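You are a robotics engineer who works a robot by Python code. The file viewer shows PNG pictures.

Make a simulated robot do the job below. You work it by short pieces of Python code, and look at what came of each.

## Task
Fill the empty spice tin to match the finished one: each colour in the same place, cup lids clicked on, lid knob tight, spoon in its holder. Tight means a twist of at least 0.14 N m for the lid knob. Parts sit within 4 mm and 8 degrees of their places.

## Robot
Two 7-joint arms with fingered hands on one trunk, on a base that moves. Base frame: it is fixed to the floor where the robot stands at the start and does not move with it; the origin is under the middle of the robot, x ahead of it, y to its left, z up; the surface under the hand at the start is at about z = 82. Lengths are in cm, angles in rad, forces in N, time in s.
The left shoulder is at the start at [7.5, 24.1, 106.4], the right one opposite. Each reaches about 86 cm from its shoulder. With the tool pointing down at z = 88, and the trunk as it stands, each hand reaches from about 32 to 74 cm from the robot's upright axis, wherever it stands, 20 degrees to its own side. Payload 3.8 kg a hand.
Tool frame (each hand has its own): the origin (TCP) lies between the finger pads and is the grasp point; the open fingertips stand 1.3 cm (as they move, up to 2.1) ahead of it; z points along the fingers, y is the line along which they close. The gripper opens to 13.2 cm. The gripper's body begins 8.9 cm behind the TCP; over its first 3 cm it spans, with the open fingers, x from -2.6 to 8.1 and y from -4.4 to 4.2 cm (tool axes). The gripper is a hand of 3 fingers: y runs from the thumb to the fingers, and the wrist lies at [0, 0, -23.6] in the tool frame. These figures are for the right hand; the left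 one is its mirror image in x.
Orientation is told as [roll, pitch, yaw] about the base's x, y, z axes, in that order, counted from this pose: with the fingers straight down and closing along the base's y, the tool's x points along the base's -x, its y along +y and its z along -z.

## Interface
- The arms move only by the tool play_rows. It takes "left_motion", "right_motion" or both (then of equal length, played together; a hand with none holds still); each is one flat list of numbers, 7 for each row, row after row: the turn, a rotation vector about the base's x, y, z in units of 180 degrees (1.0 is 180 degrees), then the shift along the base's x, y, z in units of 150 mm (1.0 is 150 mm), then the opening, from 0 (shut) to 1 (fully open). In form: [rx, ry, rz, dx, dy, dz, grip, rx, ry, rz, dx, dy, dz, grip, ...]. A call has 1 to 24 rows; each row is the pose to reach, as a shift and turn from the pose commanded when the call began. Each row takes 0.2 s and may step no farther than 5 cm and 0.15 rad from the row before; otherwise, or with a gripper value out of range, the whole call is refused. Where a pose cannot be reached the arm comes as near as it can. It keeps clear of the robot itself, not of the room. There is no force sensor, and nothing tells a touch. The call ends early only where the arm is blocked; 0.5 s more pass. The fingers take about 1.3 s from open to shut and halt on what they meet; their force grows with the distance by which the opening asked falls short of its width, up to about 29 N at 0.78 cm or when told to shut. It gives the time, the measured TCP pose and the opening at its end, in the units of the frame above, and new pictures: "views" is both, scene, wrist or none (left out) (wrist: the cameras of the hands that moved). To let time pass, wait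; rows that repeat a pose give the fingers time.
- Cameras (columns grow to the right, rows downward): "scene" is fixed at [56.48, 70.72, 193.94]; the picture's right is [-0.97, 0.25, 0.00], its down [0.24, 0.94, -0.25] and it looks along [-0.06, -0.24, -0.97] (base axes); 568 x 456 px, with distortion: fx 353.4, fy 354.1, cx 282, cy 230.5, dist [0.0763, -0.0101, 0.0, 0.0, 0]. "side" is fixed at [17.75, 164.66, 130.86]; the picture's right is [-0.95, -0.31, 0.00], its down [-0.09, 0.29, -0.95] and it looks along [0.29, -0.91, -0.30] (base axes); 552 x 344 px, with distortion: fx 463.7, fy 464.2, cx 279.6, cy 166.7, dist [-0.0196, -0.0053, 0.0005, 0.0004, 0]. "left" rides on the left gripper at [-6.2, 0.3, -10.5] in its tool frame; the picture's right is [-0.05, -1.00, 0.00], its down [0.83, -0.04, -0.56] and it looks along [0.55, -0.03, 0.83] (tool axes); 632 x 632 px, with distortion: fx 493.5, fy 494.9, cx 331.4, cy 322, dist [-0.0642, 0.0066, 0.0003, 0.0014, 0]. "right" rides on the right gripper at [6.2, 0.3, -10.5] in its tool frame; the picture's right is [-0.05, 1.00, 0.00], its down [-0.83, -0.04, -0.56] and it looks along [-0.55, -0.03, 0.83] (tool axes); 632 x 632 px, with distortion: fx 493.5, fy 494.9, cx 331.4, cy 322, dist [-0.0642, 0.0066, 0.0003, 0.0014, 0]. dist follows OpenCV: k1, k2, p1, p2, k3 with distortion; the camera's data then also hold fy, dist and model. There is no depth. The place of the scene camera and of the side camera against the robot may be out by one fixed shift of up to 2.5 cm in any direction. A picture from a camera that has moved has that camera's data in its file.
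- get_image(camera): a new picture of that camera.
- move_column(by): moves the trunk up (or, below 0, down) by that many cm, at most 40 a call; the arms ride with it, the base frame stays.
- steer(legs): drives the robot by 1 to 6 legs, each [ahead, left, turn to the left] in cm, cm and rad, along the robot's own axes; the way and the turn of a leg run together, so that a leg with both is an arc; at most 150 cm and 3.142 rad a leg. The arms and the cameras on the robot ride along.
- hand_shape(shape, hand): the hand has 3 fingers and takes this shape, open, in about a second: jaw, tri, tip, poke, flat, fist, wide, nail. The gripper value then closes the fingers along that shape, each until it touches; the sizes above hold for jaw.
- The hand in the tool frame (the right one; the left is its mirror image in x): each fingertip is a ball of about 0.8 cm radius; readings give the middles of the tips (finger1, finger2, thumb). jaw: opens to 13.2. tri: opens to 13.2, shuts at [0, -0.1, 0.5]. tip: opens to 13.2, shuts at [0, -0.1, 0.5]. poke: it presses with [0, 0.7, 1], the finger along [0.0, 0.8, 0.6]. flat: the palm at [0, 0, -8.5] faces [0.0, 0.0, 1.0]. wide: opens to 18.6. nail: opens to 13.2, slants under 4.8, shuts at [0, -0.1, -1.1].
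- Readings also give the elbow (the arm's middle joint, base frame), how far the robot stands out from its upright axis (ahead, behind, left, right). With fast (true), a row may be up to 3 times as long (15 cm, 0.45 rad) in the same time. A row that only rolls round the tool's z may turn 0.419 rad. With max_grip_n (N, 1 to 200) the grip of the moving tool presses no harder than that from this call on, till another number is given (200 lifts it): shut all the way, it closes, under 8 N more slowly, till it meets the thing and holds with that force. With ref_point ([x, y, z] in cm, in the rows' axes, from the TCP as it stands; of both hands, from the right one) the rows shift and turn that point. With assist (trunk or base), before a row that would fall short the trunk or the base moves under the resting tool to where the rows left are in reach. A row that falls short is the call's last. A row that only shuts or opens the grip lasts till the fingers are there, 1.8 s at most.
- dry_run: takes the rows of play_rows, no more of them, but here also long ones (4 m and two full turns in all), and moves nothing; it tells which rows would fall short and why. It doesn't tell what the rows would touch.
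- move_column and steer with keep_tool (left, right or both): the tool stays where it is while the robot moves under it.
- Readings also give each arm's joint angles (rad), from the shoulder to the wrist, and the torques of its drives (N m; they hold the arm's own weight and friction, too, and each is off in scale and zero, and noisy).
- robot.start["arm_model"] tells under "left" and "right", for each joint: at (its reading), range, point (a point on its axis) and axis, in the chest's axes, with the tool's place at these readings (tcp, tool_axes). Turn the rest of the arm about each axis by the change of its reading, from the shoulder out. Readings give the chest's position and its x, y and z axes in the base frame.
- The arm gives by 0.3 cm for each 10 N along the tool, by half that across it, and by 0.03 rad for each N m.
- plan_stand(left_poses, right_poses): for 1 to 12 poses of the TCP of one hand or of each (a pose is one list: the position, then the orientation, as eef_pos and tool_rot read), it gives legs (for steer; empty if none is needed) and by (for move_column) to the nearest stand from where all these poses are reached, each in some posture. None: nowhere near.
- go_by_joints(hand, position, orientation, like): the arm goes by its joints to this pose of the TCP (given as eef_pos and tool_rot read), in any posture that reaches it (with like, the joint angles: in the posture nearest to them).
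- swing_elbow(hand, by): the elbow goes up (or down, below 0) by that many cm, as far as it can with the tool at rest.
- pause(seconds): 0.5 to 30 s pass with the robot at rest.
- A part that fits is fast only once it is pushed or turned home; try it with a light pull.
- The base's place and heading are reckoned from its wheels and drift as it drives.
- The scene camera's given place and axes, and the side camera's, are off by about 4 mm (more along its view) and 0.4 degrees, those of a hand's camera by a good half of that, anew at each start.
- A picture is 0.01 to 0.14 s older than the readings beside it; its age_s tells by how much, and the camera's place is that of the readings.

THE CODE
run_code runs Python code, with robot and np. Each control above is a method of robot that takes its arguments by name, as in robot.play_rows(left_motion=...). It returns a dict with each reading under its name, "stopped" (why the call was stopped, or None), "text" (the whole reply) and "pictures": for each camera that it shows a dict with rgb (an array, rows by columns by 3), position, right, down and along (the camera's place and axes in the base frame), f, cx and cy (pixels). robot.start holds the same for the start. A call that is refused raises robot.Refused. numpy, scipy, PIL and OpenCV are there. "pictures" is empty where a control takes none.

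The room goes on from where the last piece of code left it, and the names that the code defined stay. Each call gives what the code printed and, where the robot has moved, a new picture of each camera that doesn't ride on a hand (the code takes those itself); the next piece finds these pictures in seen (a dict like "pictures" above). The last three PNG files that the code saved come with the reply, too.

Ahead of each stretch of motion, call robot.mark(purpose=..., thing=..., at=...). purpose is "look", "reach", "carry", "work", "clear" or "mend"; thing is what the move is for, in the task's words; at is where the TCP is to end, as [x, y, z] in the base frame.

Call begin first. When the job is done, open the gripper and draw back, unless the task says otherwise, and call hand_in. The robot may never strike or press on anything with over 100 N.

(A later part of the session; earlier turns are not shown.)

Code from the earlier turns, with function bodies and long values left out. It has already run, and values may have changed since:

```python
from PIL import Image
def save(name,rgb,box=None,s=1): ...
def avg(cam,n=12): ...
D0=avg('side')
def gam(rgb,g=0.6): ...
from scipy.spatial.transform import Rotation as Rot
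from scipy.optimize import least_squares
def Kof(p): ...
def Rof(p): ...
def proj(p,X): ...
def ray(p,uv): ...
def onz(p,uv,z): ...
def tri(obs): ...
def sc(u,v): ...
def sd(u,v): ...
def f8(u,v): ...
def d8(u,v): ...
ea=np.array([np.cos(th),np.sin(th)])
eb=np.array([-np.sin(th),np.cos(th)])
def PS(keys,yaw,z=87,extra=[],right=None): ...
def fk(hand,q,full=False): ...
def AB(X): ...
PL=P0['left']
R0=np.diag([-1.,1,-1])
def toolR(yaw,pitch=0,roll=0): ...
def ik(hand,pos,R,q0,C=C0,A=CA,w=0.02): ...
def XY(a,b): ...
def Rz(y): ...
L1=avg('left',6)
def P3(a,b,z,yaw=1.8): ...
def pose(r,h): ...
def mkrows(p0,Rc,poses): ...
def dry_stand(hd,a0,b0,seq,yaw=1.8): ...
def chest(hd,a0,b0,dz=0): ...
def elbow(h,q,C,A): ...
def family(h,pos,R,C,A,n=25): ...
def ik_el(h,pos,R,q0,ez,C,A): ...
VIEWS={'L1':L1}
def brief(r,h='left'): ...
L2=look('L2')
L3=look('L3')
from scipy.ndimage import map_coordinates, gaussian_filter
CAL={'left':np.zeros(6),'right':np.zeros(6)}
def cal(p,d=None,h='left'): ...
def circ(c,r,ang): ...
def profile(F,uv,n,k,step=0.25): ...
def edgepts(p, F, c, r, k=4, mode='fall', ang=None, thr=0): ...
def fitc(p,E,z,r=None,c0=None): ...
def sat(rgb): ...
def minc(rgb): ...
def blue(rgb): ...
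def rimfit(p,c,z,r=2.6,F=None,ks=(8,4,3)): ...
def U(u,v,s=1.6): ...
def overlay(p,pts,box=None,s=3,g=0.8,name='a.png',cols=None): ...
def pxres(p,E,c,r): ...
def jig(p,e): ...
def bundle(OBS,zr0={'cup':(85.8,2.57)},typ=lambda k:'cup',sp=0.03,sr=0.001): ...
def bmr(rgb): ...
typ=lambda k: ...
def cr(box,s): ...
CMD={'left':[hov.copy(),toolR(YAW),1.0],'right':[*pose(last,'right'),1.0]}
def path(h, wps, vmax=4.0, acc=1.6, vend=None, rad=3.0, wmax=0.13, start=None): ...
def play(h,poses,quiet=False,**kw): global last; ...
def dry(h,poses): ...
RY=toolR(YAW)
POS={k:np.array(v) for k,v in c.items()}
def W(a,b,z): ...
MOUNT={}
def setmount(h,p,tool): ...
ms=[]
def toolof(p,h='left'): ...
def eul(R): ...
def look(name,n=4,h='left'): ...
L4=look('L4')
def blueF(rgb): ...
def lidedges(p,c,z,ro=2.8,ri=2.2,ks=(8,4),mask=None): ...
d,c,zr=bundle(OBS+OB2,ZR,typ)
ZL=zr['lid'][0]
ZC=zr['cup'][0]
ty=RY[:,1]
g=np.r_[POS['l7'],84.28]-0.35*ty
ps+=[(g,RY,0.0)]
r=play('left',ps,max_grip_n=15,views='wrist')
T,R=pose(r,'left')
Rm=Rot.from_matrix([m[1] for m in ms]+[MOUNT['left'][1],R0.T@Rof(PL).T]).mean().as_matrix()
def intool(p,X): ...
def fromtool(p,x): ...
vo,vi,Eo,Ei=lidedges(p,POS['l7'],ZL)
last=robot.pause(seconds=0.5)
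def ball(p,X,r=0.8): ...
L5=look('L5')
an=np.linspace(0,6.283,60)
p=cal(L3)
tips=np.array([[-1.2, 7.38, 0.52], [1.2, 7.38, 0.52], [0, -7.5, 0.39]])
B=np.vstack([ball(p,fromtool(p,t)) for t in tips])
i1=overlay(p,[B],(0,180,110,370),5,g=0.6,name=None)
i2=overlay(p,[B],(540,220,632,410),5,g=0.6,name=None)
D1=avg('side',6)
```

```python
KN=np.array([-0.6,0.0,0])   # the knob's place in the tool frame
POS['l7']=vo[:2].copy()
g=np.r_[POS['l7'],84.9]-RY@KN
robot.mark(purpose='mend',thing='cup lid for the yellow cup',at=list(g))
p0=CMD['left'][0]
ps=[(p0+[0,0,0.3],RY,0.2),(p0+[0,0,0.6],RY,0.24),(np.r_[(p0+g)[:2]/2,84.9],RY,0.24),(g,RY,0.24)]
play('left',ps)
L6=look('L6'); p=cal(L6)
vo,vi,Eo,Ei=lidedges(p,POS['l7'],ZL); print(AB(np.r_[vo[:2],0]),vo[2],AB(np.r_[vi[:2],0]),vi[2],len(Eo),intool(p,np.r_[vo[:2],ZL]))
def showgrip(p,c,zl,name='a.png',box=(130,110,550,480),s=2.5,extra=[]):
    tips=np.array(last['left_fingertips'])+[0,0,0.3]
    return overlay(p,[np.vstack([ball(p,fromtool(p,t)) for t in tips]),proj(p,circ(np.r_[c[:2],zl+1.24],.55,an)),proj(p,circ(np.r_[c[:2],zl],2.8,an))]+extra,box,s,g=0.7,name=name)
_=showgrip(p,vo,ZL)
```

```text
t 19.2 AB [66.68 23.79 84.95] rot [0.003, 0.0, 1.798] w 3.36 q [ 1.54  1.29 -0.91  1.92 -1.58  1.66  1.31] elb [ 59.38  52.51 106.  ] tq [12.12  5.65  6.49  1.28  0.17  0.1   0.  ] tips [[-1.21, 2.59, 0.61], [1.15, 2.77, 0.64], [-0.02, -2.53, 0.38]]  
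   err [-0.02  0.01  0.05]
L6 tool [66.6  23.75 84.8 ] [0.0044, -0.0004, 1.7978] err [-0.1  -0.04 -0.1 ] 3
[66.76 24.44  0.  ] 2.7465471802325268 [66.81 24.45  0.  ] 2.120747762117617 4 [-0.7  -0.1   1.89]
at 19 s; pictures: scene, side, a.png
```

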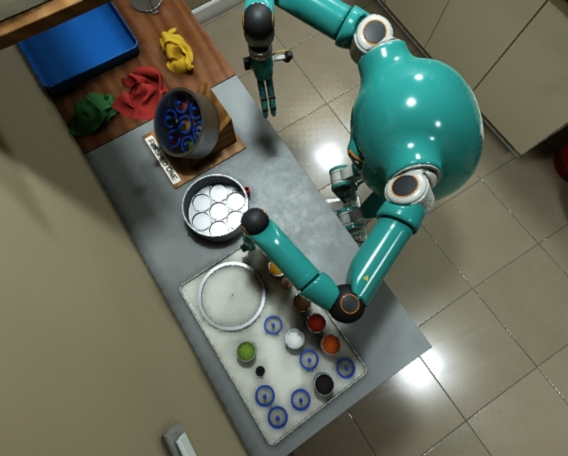

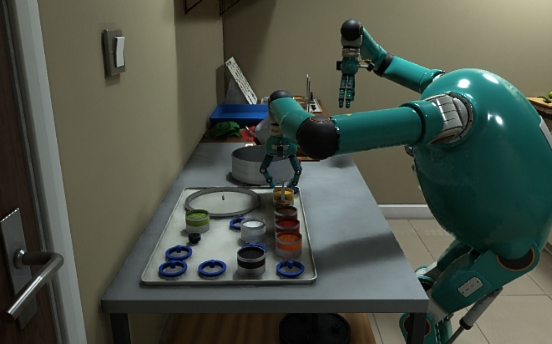

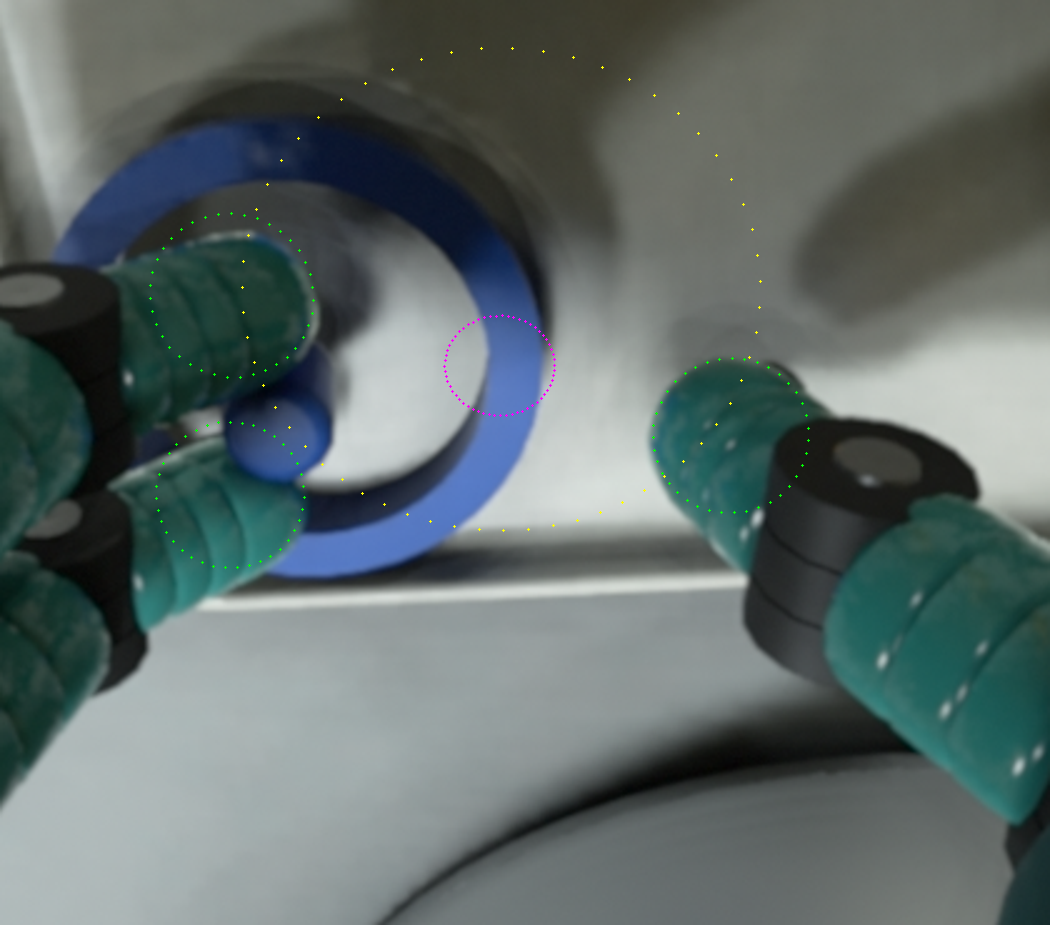

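```python
def cpts(c,nv,r,ang):
    # circle with tilt nv=(nx,ny)
    n=np.array([nv[0],nv[1],np.sqrt(1-nv[0]**2-nv[1]**2)]); u=np.cross([0,1,0],n); u/=np.linalg.norm(u); v=np.cross(n,u)
    return np.asarray(c)+r*(np.outer(np.cos(ang),u)+np.outer(np.sin(ang),v)),n,u,v
def res3(p,E,c,nv,r):
    _,n,u,v=cpts(c,nv,r,np.zeros(1)); d=ray(p,E); t=((np.asarray(c)-p['position'])@n)/(d@n); X=p['position']+d*t[:,None]-c
    return np.linalg.norm(X,axis=1)-r
def bluemask(rgb):
    r,g,b=rgb[...,0],rgb[...,1],rgb[...,2]; return (b-g)/(b+g+12)
def lidfit(p,c,free='xyz',ks=(14,7,4),nv=(0,0),verbose=True):
    c=np.array(c,float); nv=np.array(nv,float); F=bmr(p['rgb']); BM=gaussian_filter(bluemask(p['rgb']),1); ang=np.linspace(0,2*np.pi,150,endpoint=False)
    for it,k in enumerate(ks):
        Es=[]
        for r,mode,sg in [(2.805,'fall',-1),(2.195,'rise',1)]:
            E=edgepts(p,F,c,r,k if it else k,mode,ang=ang,thr=0.4)
            X=onz(p,E,c[2]); dv=X-c; dv/=np.linalg.norm(dv,axis=1)[:,None]; Q=proj(p,X+sg*0.15*dv); Q2=proj(p,X-sg*0.15*dv)
            inb=map_coordinates(BM,[Q[:,1],Q[:,0]],order=1,mode='nearest')>0.14
            rg=np.stack([map_coordinates(p['rgb'][...,j],[Q2[:,1],Q2[:,0]],order=1,mode='nearest') for j in range(3)],1)
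            teal=(rg[:,1]-rg[:,0])/(rg[:,1]+rg[:,0]+10)>0.17; teal&=rg[:,1]>rg[:,2]*0.9
            Es.append(E[inb&~teal])
        fr=free if it==len(ks)-1 or it>0 else 'xy'
        def un(x): return np.r_[x[:2],x[2] if 'z' in fr else c[2]], (x[3:5] if 't' in fr else nv)
        def f(x):
            cc,nn=un(x); return np.r_[res3(p,Es[0],cc,nn,2.805),res3(p,Es[1],cc,nn,2.195),1e-3*(x-x0)]
        x0=np.r_[c,nv]; s=least_squares(f,x0,loss='cauchy',f_scale=0.1 if it==0 else 0.015); c,nv=un(s.x)
    rs=s.fun[:-5]; inl=abs(rs)<0.03
    if verbose: print('lid',AB(c),'tilt',(np.array([nv@ea,nv@eb])).round(3).tolist(),'in tool',intool(p,c),'inliers',inl.sum(),len(rs),'med',np.median(abs(rs)).round(4))
    return c,nv,np.vstack(Es)[inl]
p=cal(L6); c0=onz(p,cr((130,110),2.5)(295,345),ZL)
for fr in ['xy','xyz','xyzt']: c6,nv,E=lidfit(p,c0,fr)
p5=cal(L5)
for fr in ['xy','xyz','xyzt']: lidfit(p5,np.r_[POS['l7'],ZL],fr)
for fr in ['xy','xyz','xyzt']: lidfit(cal(L4),W(67.2,24.5,ZL),fr)
_=showgrip(p,c6,c6[2],extra=[E])
```

```text
lid [64.4  23.86 82.91] tilt [0.0, 0.0] in tool [0.11 2.19 1.9 ] inliers 162 201 med 0.0166
lid [64.4  23.82 82.81] tilt [0.0, 0.0] in tool [0.14 2.19 1.99] inliers 174 202 med 0.01
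lid [64.4  23.84 82.9 ] tilt [0.049, -0.003] in tool [0.12 2.19 1.91] inliers 191 201 med 0.0065
lid [66.75 24.39 82.91] tilt [0.0, 0.0] in tool [0.02 0.87 1.57] inliers 158 159 med 0.0053
lid [66.75 24.4  82.92] tilt [0.0, 0.0] in tool [0.02 0.87 1.56] inliers 158 159 med 0.0055
lid [66.75 24.4  82.94] tilt [0.005, -0.004] in tool [0.01 0.87 1.53] inliers 156 159 med 0.0039
lid [67.21 24.49 82.91] tilt [0.0, 0.0] in tool [ 0.03 -0.14  4.6 ] inliers 270 273 med 0.005
lid [67.21 24.49 82.92] tilt [0.0, 0.0] in tool [ 0.03 -0.14  4.6 ] inliers 269 273 med 0.005
lid [67.21 24.49 82.89] tilt [0.004, 0.007] in tool [ 0.03 -0.14  4.62] inliers 269 273 med 0.0045
at 19 s; pictures: a.png
```

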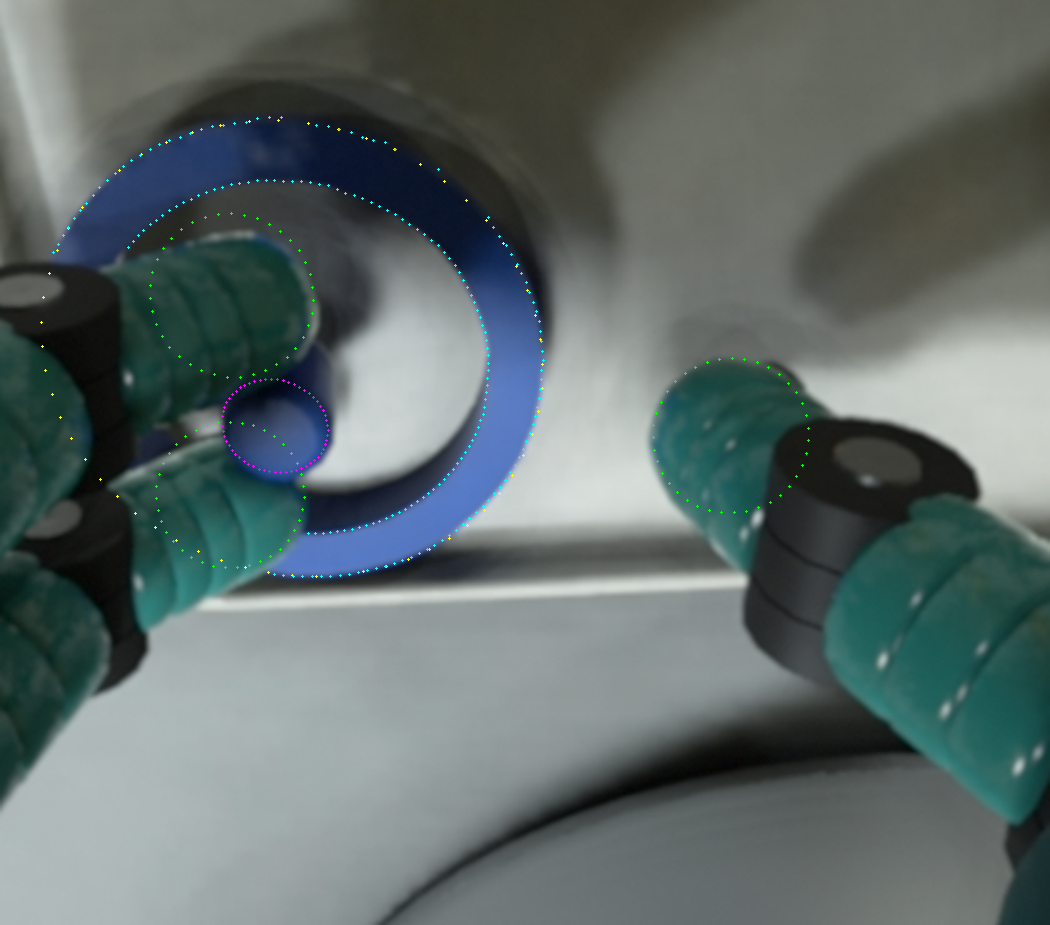

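```python
p0=CMD['left'][0]
play('left',[(p0+[0,0,0.3],RY,0.24),(p0+[0,0,0.6],RY,0.24)])
L7=look('L7'); p=cal(L7)
c7,nv,E=lidfit(p,c6,'xyzt')
_=showgrip(p,c7,c7[2],extra=[E],box=(90,90,510,460))
```

```text
t 20.0 AB [66.69 23.79 85.42] rot [0.003, -0.002, 1.798] w 3.11 q [ 1.55  1.29 -0.91  1.92 -1.57  1.67  1.31] elb [ 58.85  52.6  106.43] tq [12.37  5.48  6.34  1.17  0.16  0.09  0.03] tips [[-1.13, 2.37, 0.46], [1.21, 2.28, 0.47], [-0.02, -2.53, 0.38]]  
   err [-0.01  0.01 -0.08]
L7 tool [66.59 23.75 85.64] [0.0022, 0.0004, 1.7992] err [-0.1  -0.03  0.14] 2
code26:4: RuntimeWarning: invalid value encountered in sqrt
  n=np.array([nv[0],nv[1],np.sqrt(1-nv[0]**2-nv[1]**2)]); u=np.cross([0,1,0],n); u/=np.linalg.norm(u); v=np.cross(n,u)
lid [64.86 23.81 83.56] tilt [-0.024, -0.007] in tool [0.11 1.72 2.09] inliers 159 162 med 0.0104
at 20 s; pictures: scene, side, a.png
```

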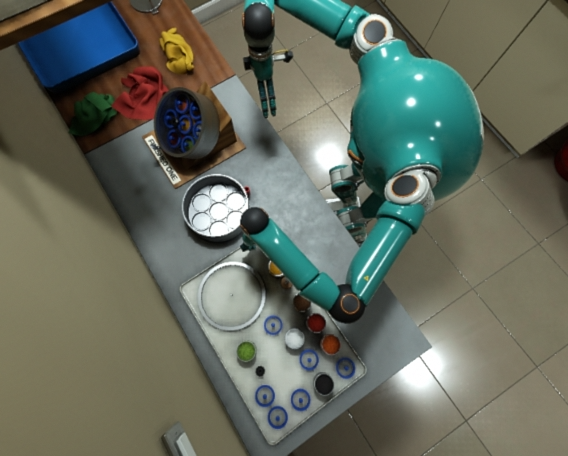

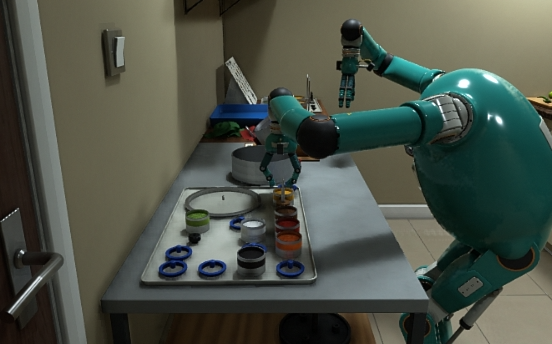

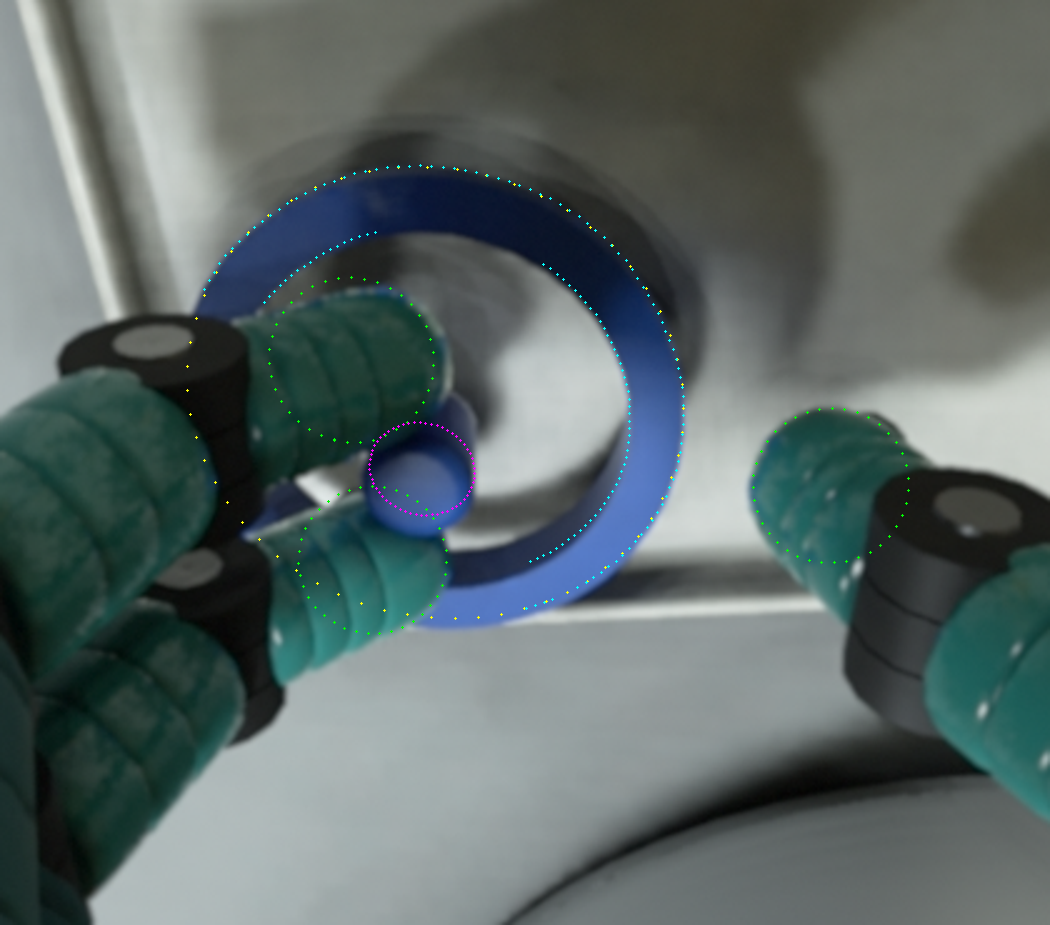

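```python
import warnings; warnings.filterwarnings('ignore')
def line_on(p,uvs,z): return AB(onz(cal(p),np.array([U(*u) for u in uvs]),z))[:,:2].ravel()
for z in [82.5,83,83.5,84]:
    print(z,'L1',line_on(L1,[(280,400),(960,122)],z),'L2',line_on(L2,[(200,198),(760,577)],z),'L3',line_on(L3,[(283,2),(378,490)],z),'L4',line_on(L4,[(148,2),(232,330)],z))
c7,nv,E=lidfit(cal(L7),c7,'xyzt',ks=(10,10,8,6,4))
save('a.png',gam(L3['rgb'],0.8),(160,200,360,360),5)
save('b.png',gam(L4['rgb'],0.7),(60,0,260,330),3)
save('c.png',gam(D0['rgb'],0.8),(280,250,330,295),18)
```

```text
82.5 L1 [60.07 67.79 61.16 30.93] L2 [60.61 54.75 60.9  24.25] L3 [60.92 39.4  61.35 22.48] L4 [61.   31.08 61.08 25.18]
83 L1 [60.23 67.54 61.3  31.14] L2 [60.82 54.65 61.1  24.64] L3 [61.06 39.39 61.48 22.79] L4 [61.21 31.06 61.29 25.36]
83.5 L1 [60.39 67.29 61.45 31.36] L2 [61.03 54.55 61.3  25.03] L3 [61.2  39.38 61.61 23.1 ] L4 [61.42 31.05 61.5  25.53]
84 L1 [60.55 67.04 61.59 31.57] L2 [61.23 54.45 61.51 25.42] L3 [61.33 39.38 61.74 23.41] L4 [61.63 31.04 61.71 25.71]
lid [64.86 23.82 83.8 ] tilt [0.024, -0.003] in tool [0.1  1.73 1.85] inliers 184 203 med 0.0075
at 20 s; pictures: a.png, b.png, c.png
```

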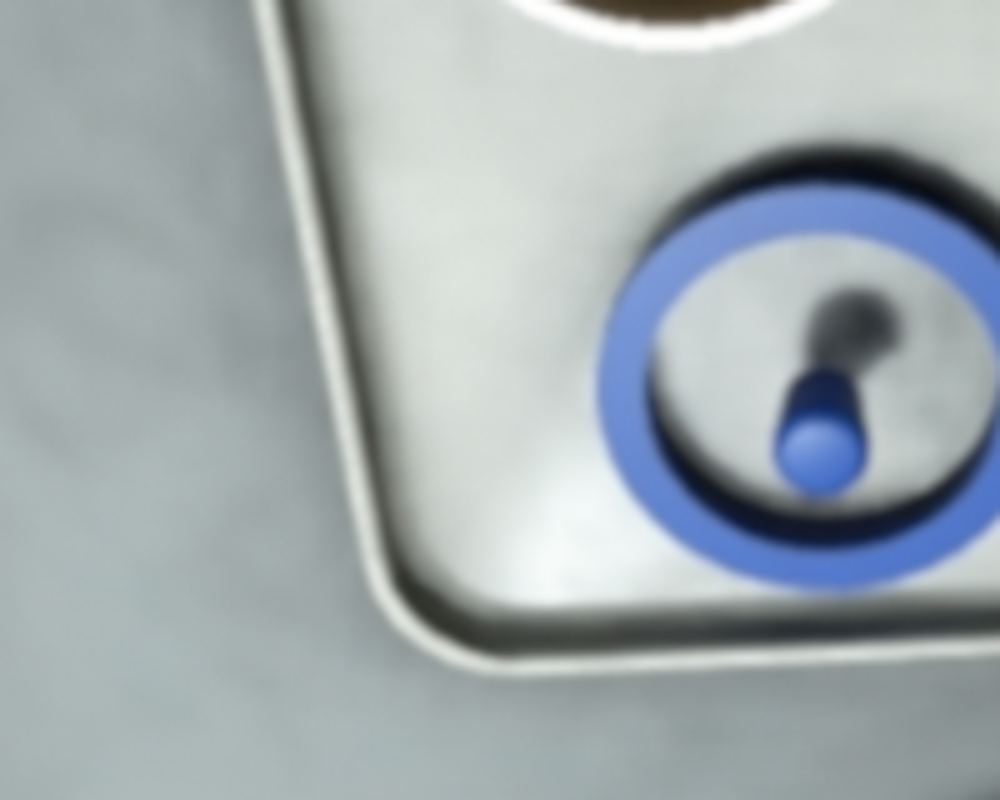

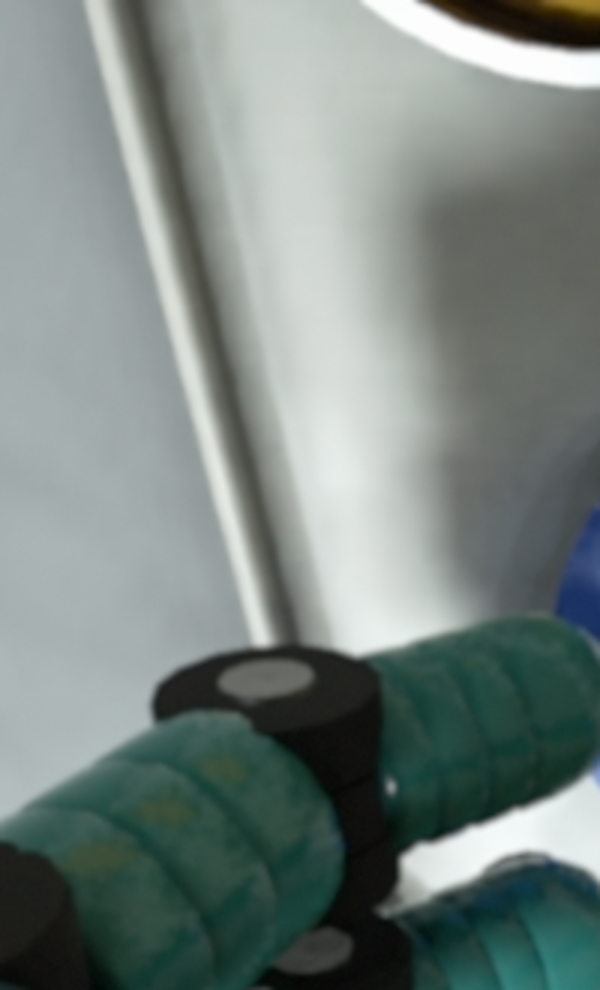

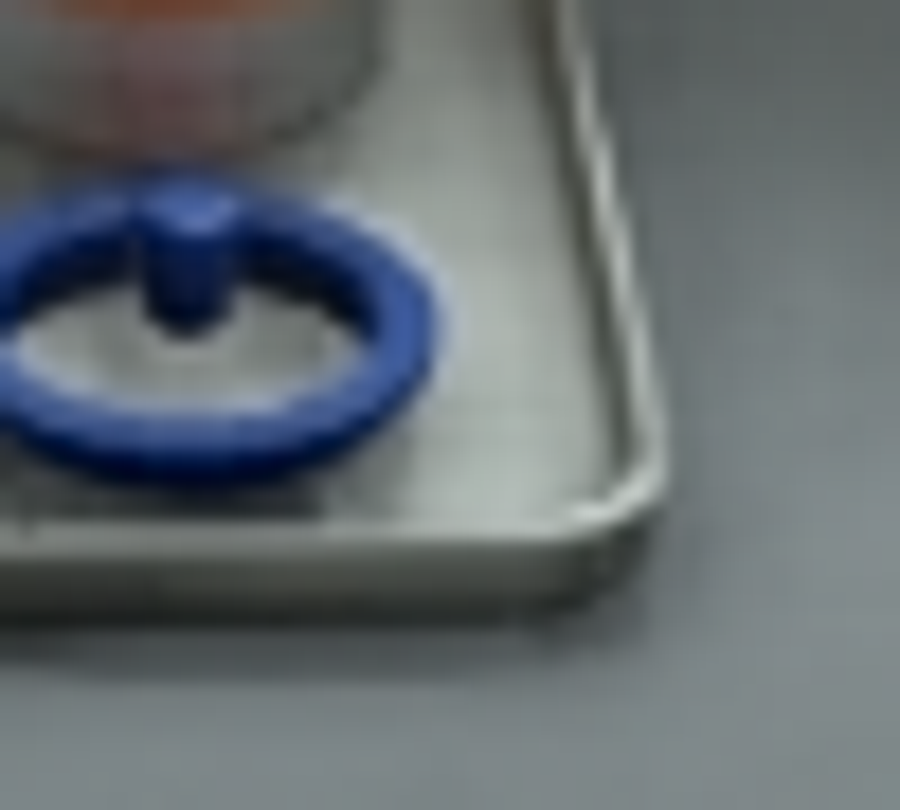

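```python
p0=CMD['left'][0].copy(); p1=np.r_[p0[:2],84.82]
play('left',[((p0+p1)/2,RY,0.24),(p1,RY,0.24),(p1,RY,0.30),(p1,RY,0.36),(p1,RY,0.43)])
L8=look('L8'); p=cal(L8)
c8,nv,E=lidfit(p,W(64.35,23.8,ZL),'xyzt',ks=(14,10,6,4))
_=showgrip(p,c8,c8[2],extra=[E],box=(40,60,560,460),s=2)
```

```text
t 21.7 AB [66.71 23.89 84.93] rot [0.003, 0.0, 1.798] w 5.57 q [ 1.54  1.29 -0.91  1.92 -1.58  1.66  1.31] elb [ 58.61  52.52 106.04] tq [12.21  5.44  6.17  1.29  0.1   0.05  0.02] tips [[-1.18, 3.76, 0.51], [1.19, 3.62, 0.54], [-0.02, -3.68, 0.42]]  
   err [0.01 0.11 0.11]
L8 tool [66.61 23.78 84.87] [0.0029, -0.0002, 1.799] err [-0.08 -0.01  0.05] 0
lid [64.18 23.93 82.9 ] tilt [0.013, 0.01] in tool [0.08 2.44 1.97] inliers 205 214 med 0.0063
at 22 s; pictures: scene, side, a.png
```

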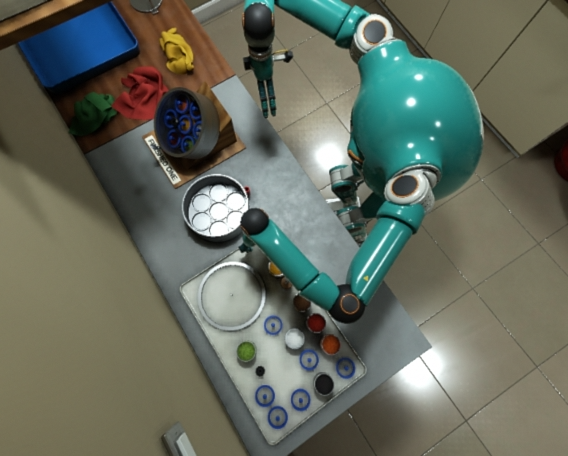

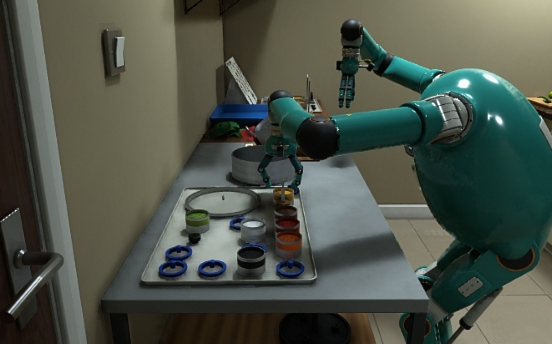

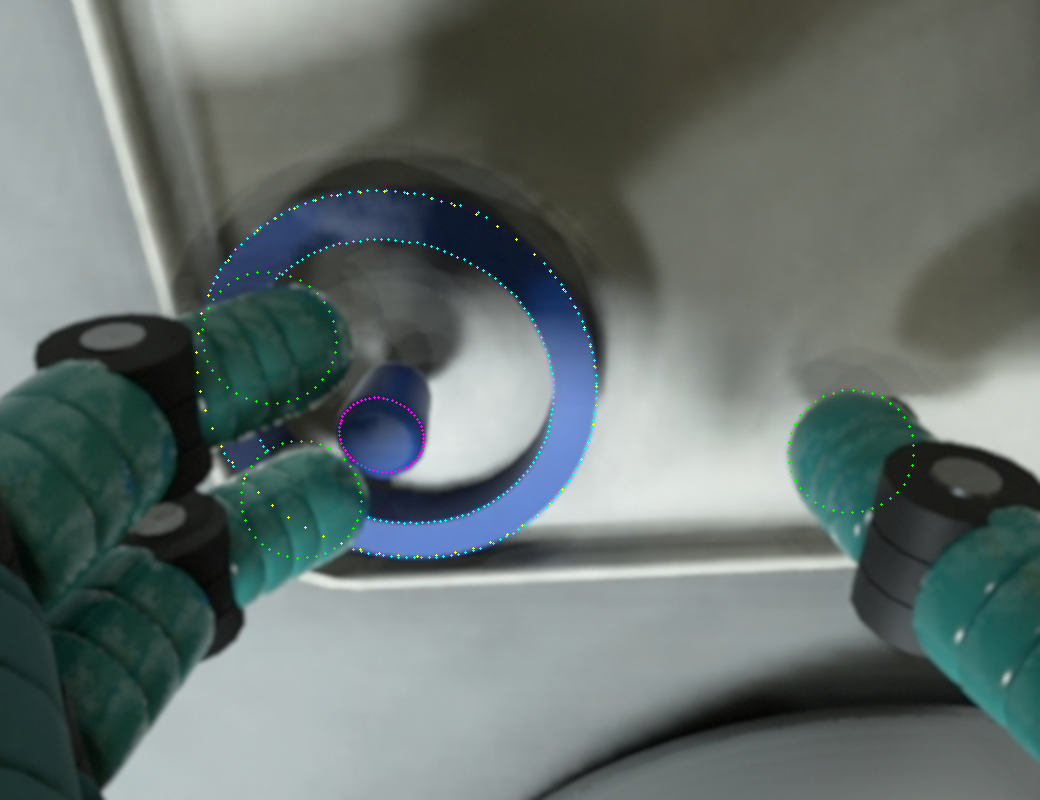

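```python
KN=np.array([-0.5,-0.1,1.97])
k=intool(p,c8); dlt=RY@(k-KN); dlt[2]=0
p0=CMD['left'][0].copy(); g=p0+dlt; g[2]=84.87
robot.mark(purpose='mend',thing='cup lid for the yellow cup',at=list(g))
up=np.array([0,0,0.15])
play('left',[(p0+dlt*0.3+up,RY,0.36),(p0+dlt*0.7+up,RY,0.27),(g,RY,0.2)],quiet=True)
L9=look('L9'); p=cal(L9); c9,nv,E=lidfit(p,c8,'xyzt',ks=(10,6,4)); brief(last)
_=showgrip(p,c9,c9[2],extra=[E],name='a.png')
k=intool(p,c9)
if np.linalg.norm((k-KN)[:2])<0.2:
    play('left',[(g,RY,0.14),(g,RY,0.08),(g,RY,0.0)],max_grip_n=15)
    L10=look('L10'); p=cal(L10); c10,nv,E=lidfit(p,c9,'xyzt',ks=(14,10,6,4)); _=showgrip(p,c10,c10[2],extra=[E],name='b.png')
```

```text
L9 tool [63.96 23.51 85.05] [0.0011, 0.0014, 1.7995] err [-0.15  0.06  0.18] 0
lid [64.14 24.06 83.08] tilt [-0.003, 0.007] in tool [-0.56 -0.13  1.97] inliers 216 221 med 0.007
t 22.8 AB [64.05 23.42 85.01] rot [0.0, -0.001, 1.802] w 3.08 q [ 1.53  1.29 -0.9   2.01 -1.58  1.67  1.4 ] elb [ 59.09  52.77 105.91] tq [12.12  4.88  5.87  1.02  0.19  0.11 -0.03] tips [[-1.18, 2.37, 0.45], [1.18, 2.35, 0.51], [0.01, -2.28, 0.48]]  
t 24.9 AB [64.19 23.49 84.96] rot [0.002, -0.001, 1.802] w 0.76 q [ 1.53  1.29 -0.9   2.01 -1.58  1.67  1.4 ] elb [ 58.82  52.48 105.85] tq [11.57  4.78  5.45  1.75  0.38  0.14  0.04] tips [[-1.21, 1.27, 0.42], [1.24, 0.33, 0.13], [0.06, -0.88, 0.2]]  
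   err [0.07 0.05 0.09]
L10 tool [64.07 23.35 84.88] [0.0027, 0.0007, 1.8008] err [-0.05 -0.09  0.01] 2
lid [64.15 23.95 83.05] tilt [-0.062, 0.031] in tool [-0.61 -0.03  1.83] inliers 171 177 med 0.0063
at 25 s; pictures: scene, side, a.png, b.png
```

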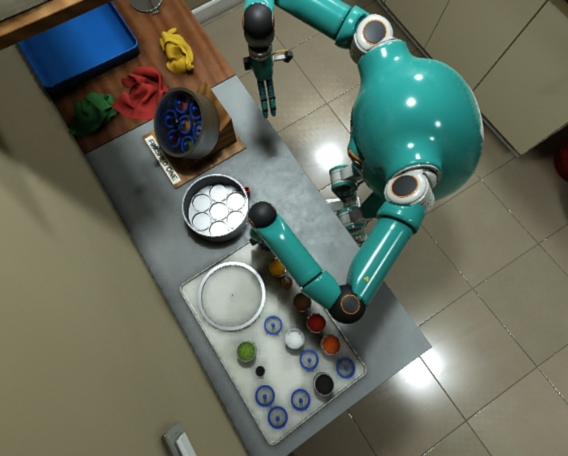

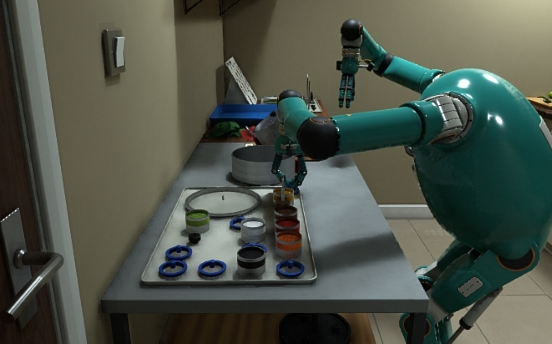

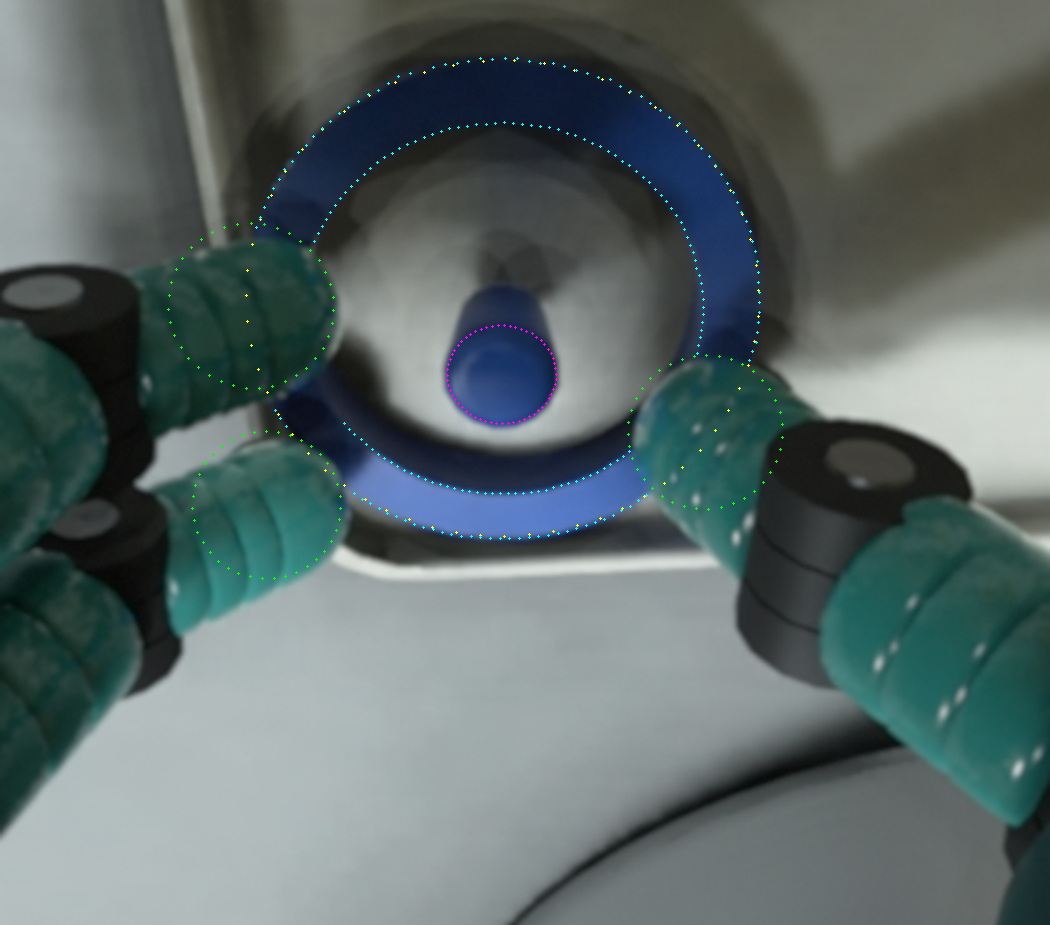

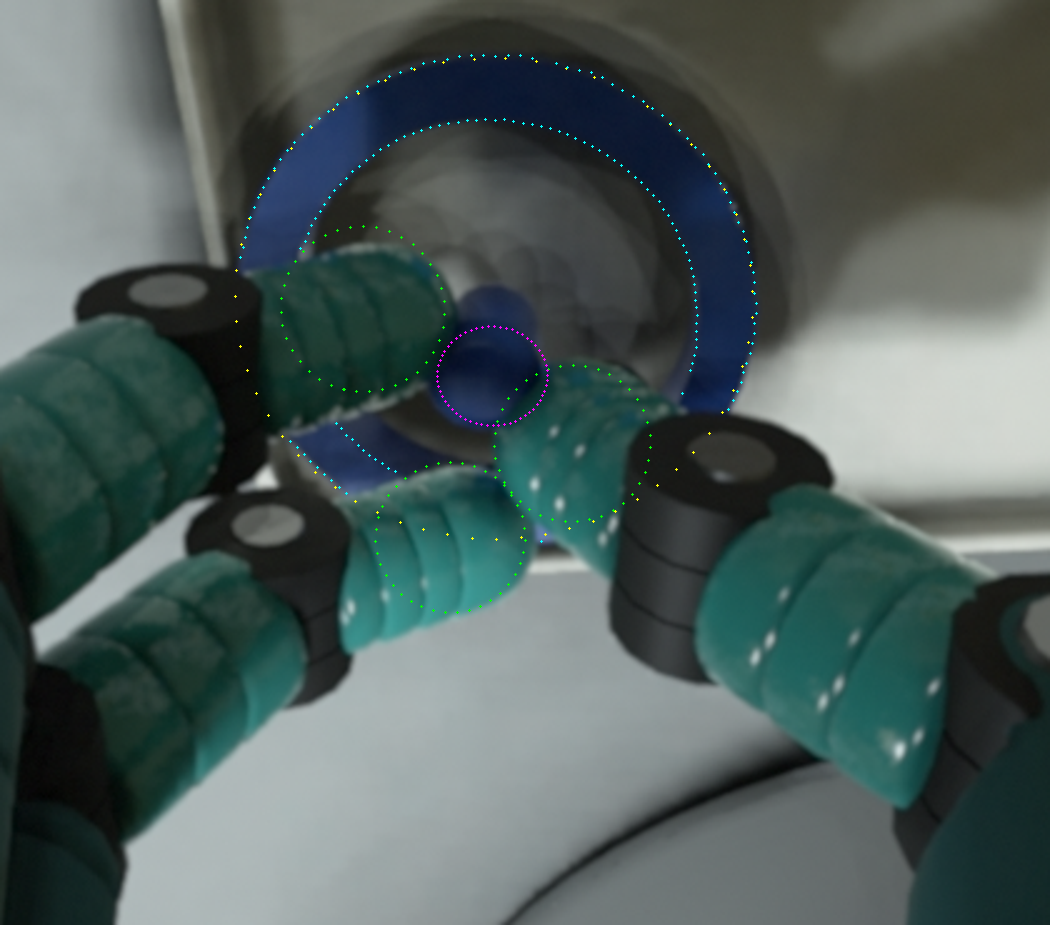

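```python
HELD=intool(p,c10)
def over(xy,zlid,R=None,held=None):
    R=RY if R is None else R; held=HELD if held is None else held
    return np.r_[xy[:2],zlid]-R@held
t=over(POS['yellow'],ZC+2.2)
robot.mark(purpose='carry',thing='cup lid for the yellow cup',at=list(over(POS['yellow'],ZC+0.2)))
p0=CMD['left'][0].copy()
play('left',path('left',[(np.r_[p0[:2]+0.5*ea,t[2]+0.5],RY,0),(t,RY,0)],vmax=3,acc=1.2,rad=3.5))
L11=look('L11'); p=cal(L11)
c11,nv,E=lidfit(p,fromtool(p,HELD),'xyzt',ks=(14,10,6,4),nv=nv)
_=showgrip(p,c11,c11[2],extra=[E,proj(p,circ(np.r_[POS['yellow'],ZC],2.573,an))],box=(130,60,550,480))
```

```text
t 26.8 AB [66.15 32.28 90.08] rot [0.004, 0.001, 1.799] w 0.0 q [ 1.46  1.58 -0.78  2.02 -1.41  1.66  1.17] elb [ 54.39  59.58 110.6 ] tq [ 9.93  5.87  5.73 -0.03  0.07  0.11  0.05] tips [[-1.21, 0.25, 0.36], [1.13, 0.27, 0.37], [0.0, -0.19, 0.28]]  
   err [ 0.11 -0.13  0.01]
L11 tool [66.02 32.28 90.12] [0.0046, 0.001, 1.7986] err [-0.02 -0.13  0.06] 6
Traceback (most recent call last):
  File "code26", line 26, in lidfit
    x0=np.r_[c,nv]; s=least_squares(f,x0,loss='cauchy',f_scale=0.1 if it==0 else 0.015); c,nv=un(s.x)
                      ~~~~~~~~~~~~~^^^^^^^^^^^^^^^^^^^^^^^^^^^^^^^^^^^^^^^^^^^^^^^^^^^^
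  File "code26", line 25, in f
    cc,nn=un(x); return np.r_[res3(p,Es[0],cc,nn,2.805),res3(p,Es[1],cc,nn,2.195),1e-3*(x-x0)]
                                                        ~~~~^^^^^^^^^^^^^^^^^^^^^
  File "code26", line 7, in res3
    _,n,u,v=cpts(c,nv,r,np.zeros(1)); d=ray(p,E); t=((np.asarray(c)-p['position'])@n)/(d@n); X=p['position']+d*t[:,None]-c
                                        ~~~^^^^^
  File "code4", line 19, in ray
    n=cv2.undistortPointsIter(uv.reshape(-1,1,2),Kof(p),np.asarray(p['dist'],float),None,None,(3,30,1e-9)).reshape(-1,2)
      ~~~~~~~~~~~~~~~~~~~~~~~^^^^^^^^^^^^^^^^^^^^^^^^^^^^^^^^^^^^^^^^^^^^^^^^^^^^^^^^^^^^^^^^^^^^^^^^^^^^^
cv2.error: OpenCV(4.12.0) /io/opencv/modules/calib3d/src/undistort.dispatch.cpp:347: error: (-215:Assertion failed) CV_IS_MAT(_src) && CV_IS_MAT(_dst) && (_src->rows == 1 || _src->cols == 1) && (_dst->rows == 1 || _dst->cols == 1) && _src->cols + _src->rows - 1 == _dst->rows + _dst->cols - 1 && (CV_MAT_TYPE(_src->type) == CV_32FC2 || CV_MAT_TYPE(_src->type) == CV_64FC2) && (CV_MAT_TYPE(_dst->type) == CV_32FC2 || CV_MAT_TYPE(_dst->type) == CV_64FC2) in function 'cvUndistortPointsInternal'
at 29 s; pictures: scene, side
```

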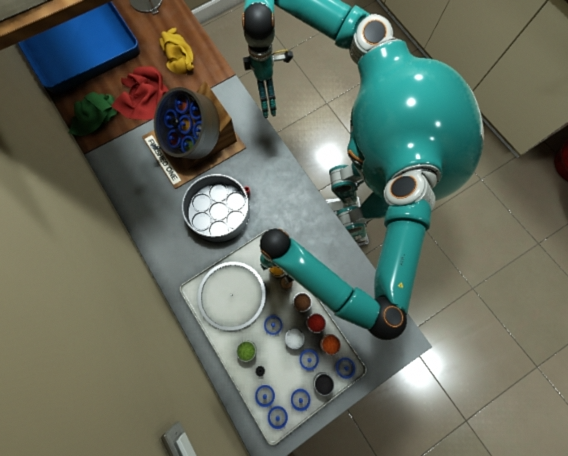

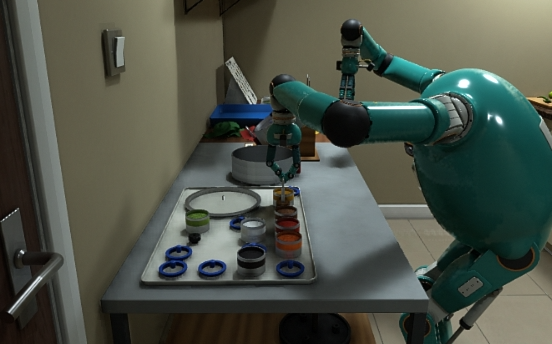

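```python
save('a.png',gam(L11['rgb'],0.7),None,1.6)
D1=avg('side',6); save('b.png',gam(D1['rgb'],0.6),(250,125,320,215),12)
S1=avg('scene',6); save('c.png',gam(S1['rgb'],0.8),(230,215,320,305),10)
```

```text
at 31 s; pictures: a.png, b.png, c.png
```

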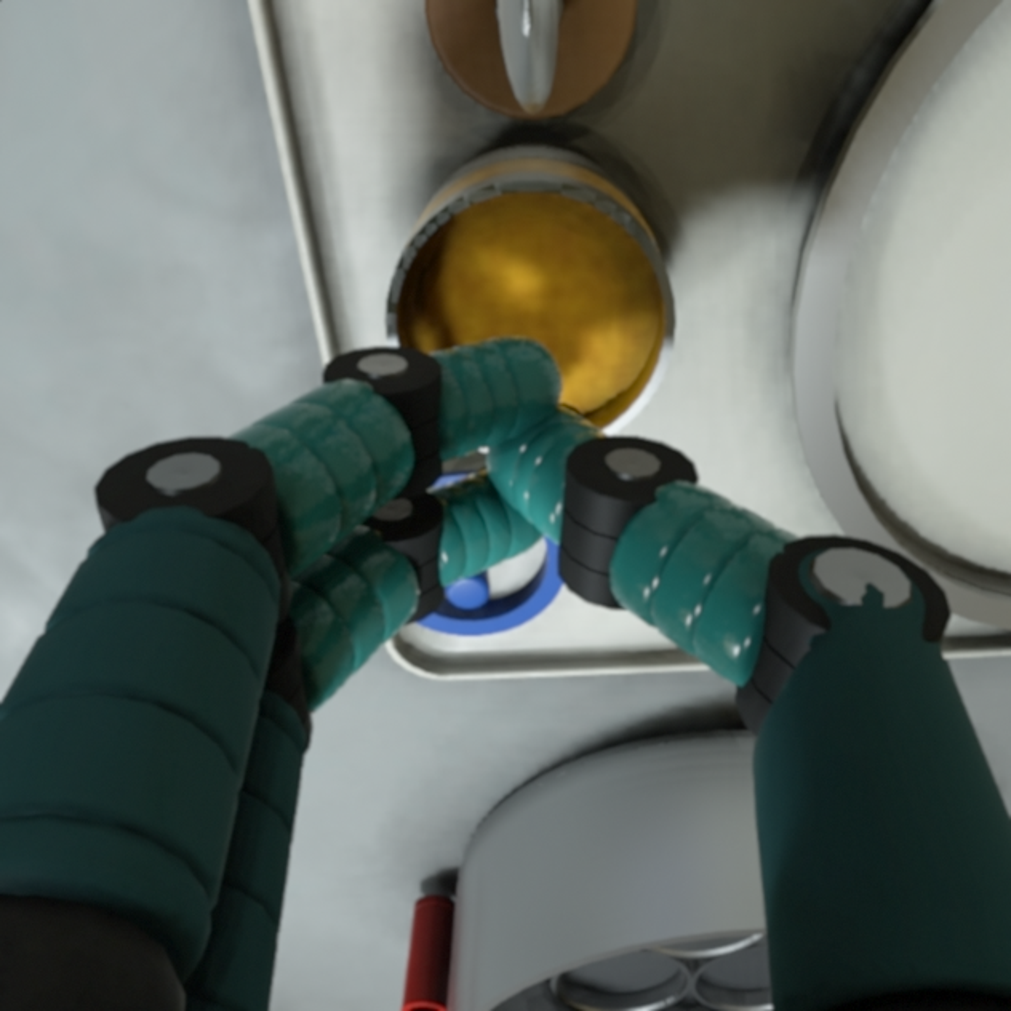

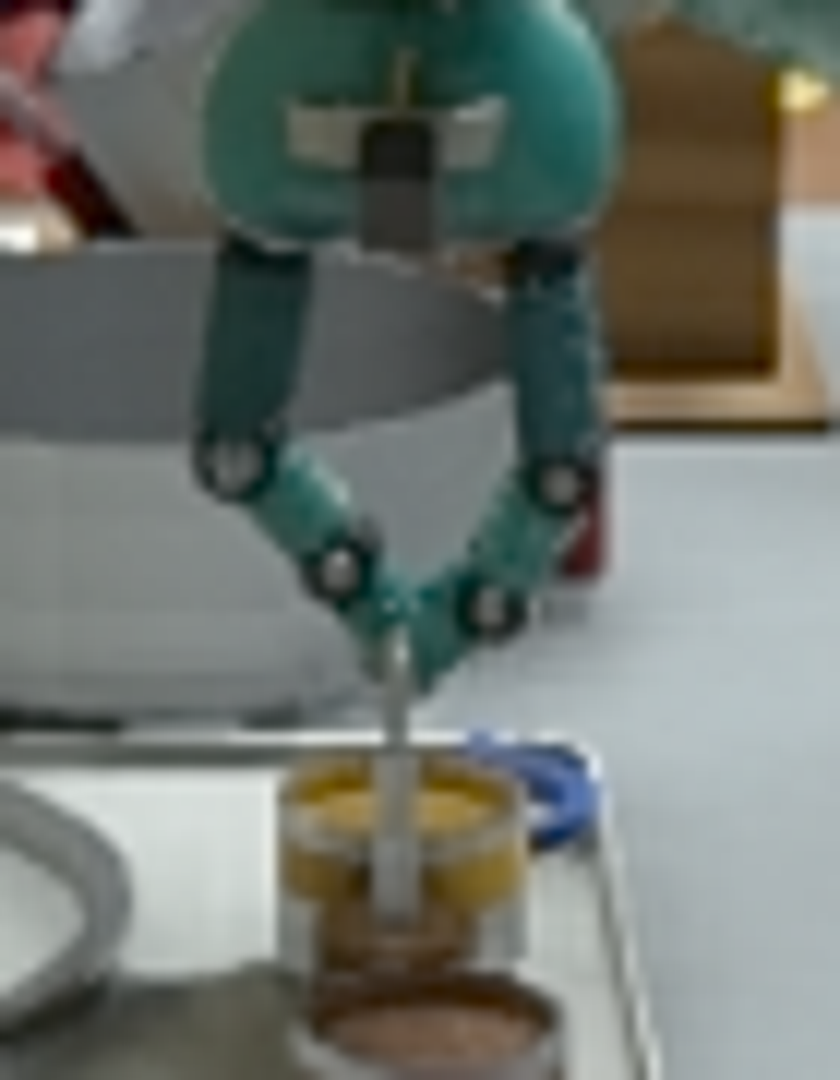

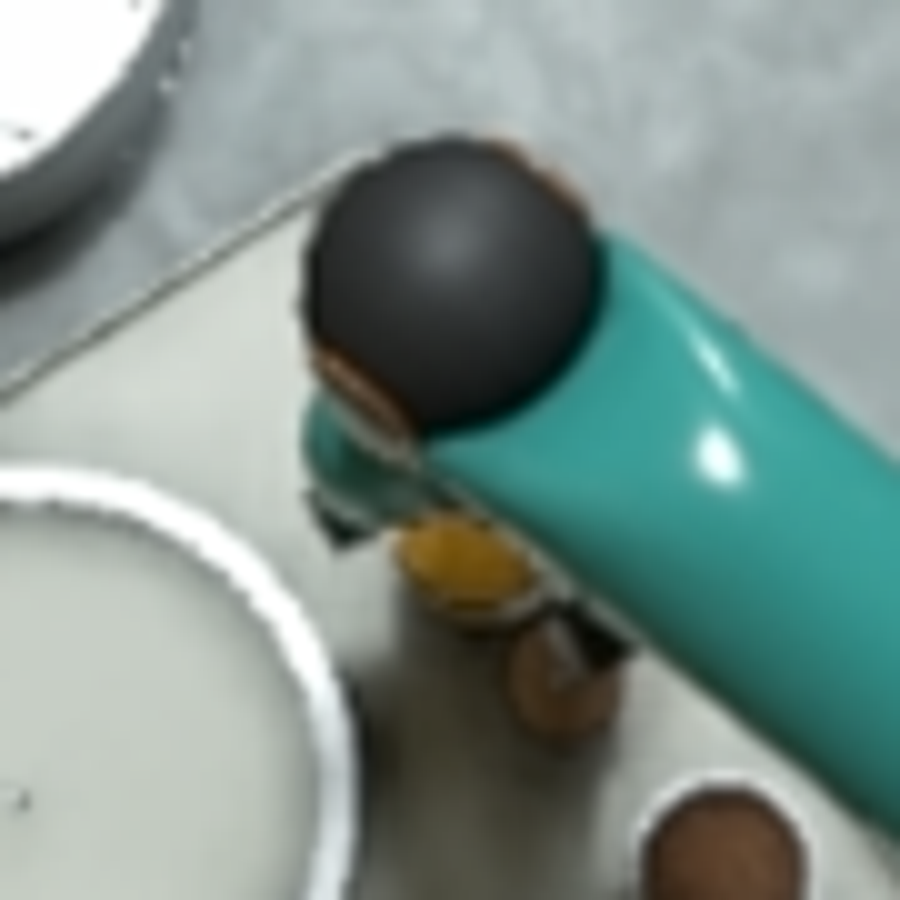

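```python
p=cal(L11)
print('knob now',AB(onz(p,U(467,591),ZL+1.24)),' before',AB(c10))
c11=np.r_[onz(p,U(467,591),ZL+1.24)[:2],ZL]
def knobview(p,c,box,s):
    return overlay(p,[proj(p,circ(np.r_[c[:2],c[2]+h],r,np.linspace(0,6.283,36))) for h,r in [(0,.4),(1.1,.55),(1.35,.45)]],box,s,g=0.55,name=None)
ims=[]
for V,cc in [(L4,W(67.21,24.49,82.91)),(L9,c9),(L8,c8),(L10,c10)]:
    q=cal(V); u=proj(q,cc+[0,0,.7]); ims.append(knobview(q,cc,(int(u[0])-45,int(u[1])-50,int(u[0])+45,int(u[1])+50),5))
Image.fromarray(np.vstack([np.hstack(ims[:2]),np.hstack(ims[2:])])).save('a.png')
save('b.png',gam(L10['rgb'],0.5),(230,180,400,370),6)
save('c.png',gam(D0['rgb'],0.6),(155,238,230,280),14)
```

```text
knob now [64.15 25.03 84.15]  before [64.15 23.95 83.05]
at 31 s; pictures: a.png, b.png, c.png
```

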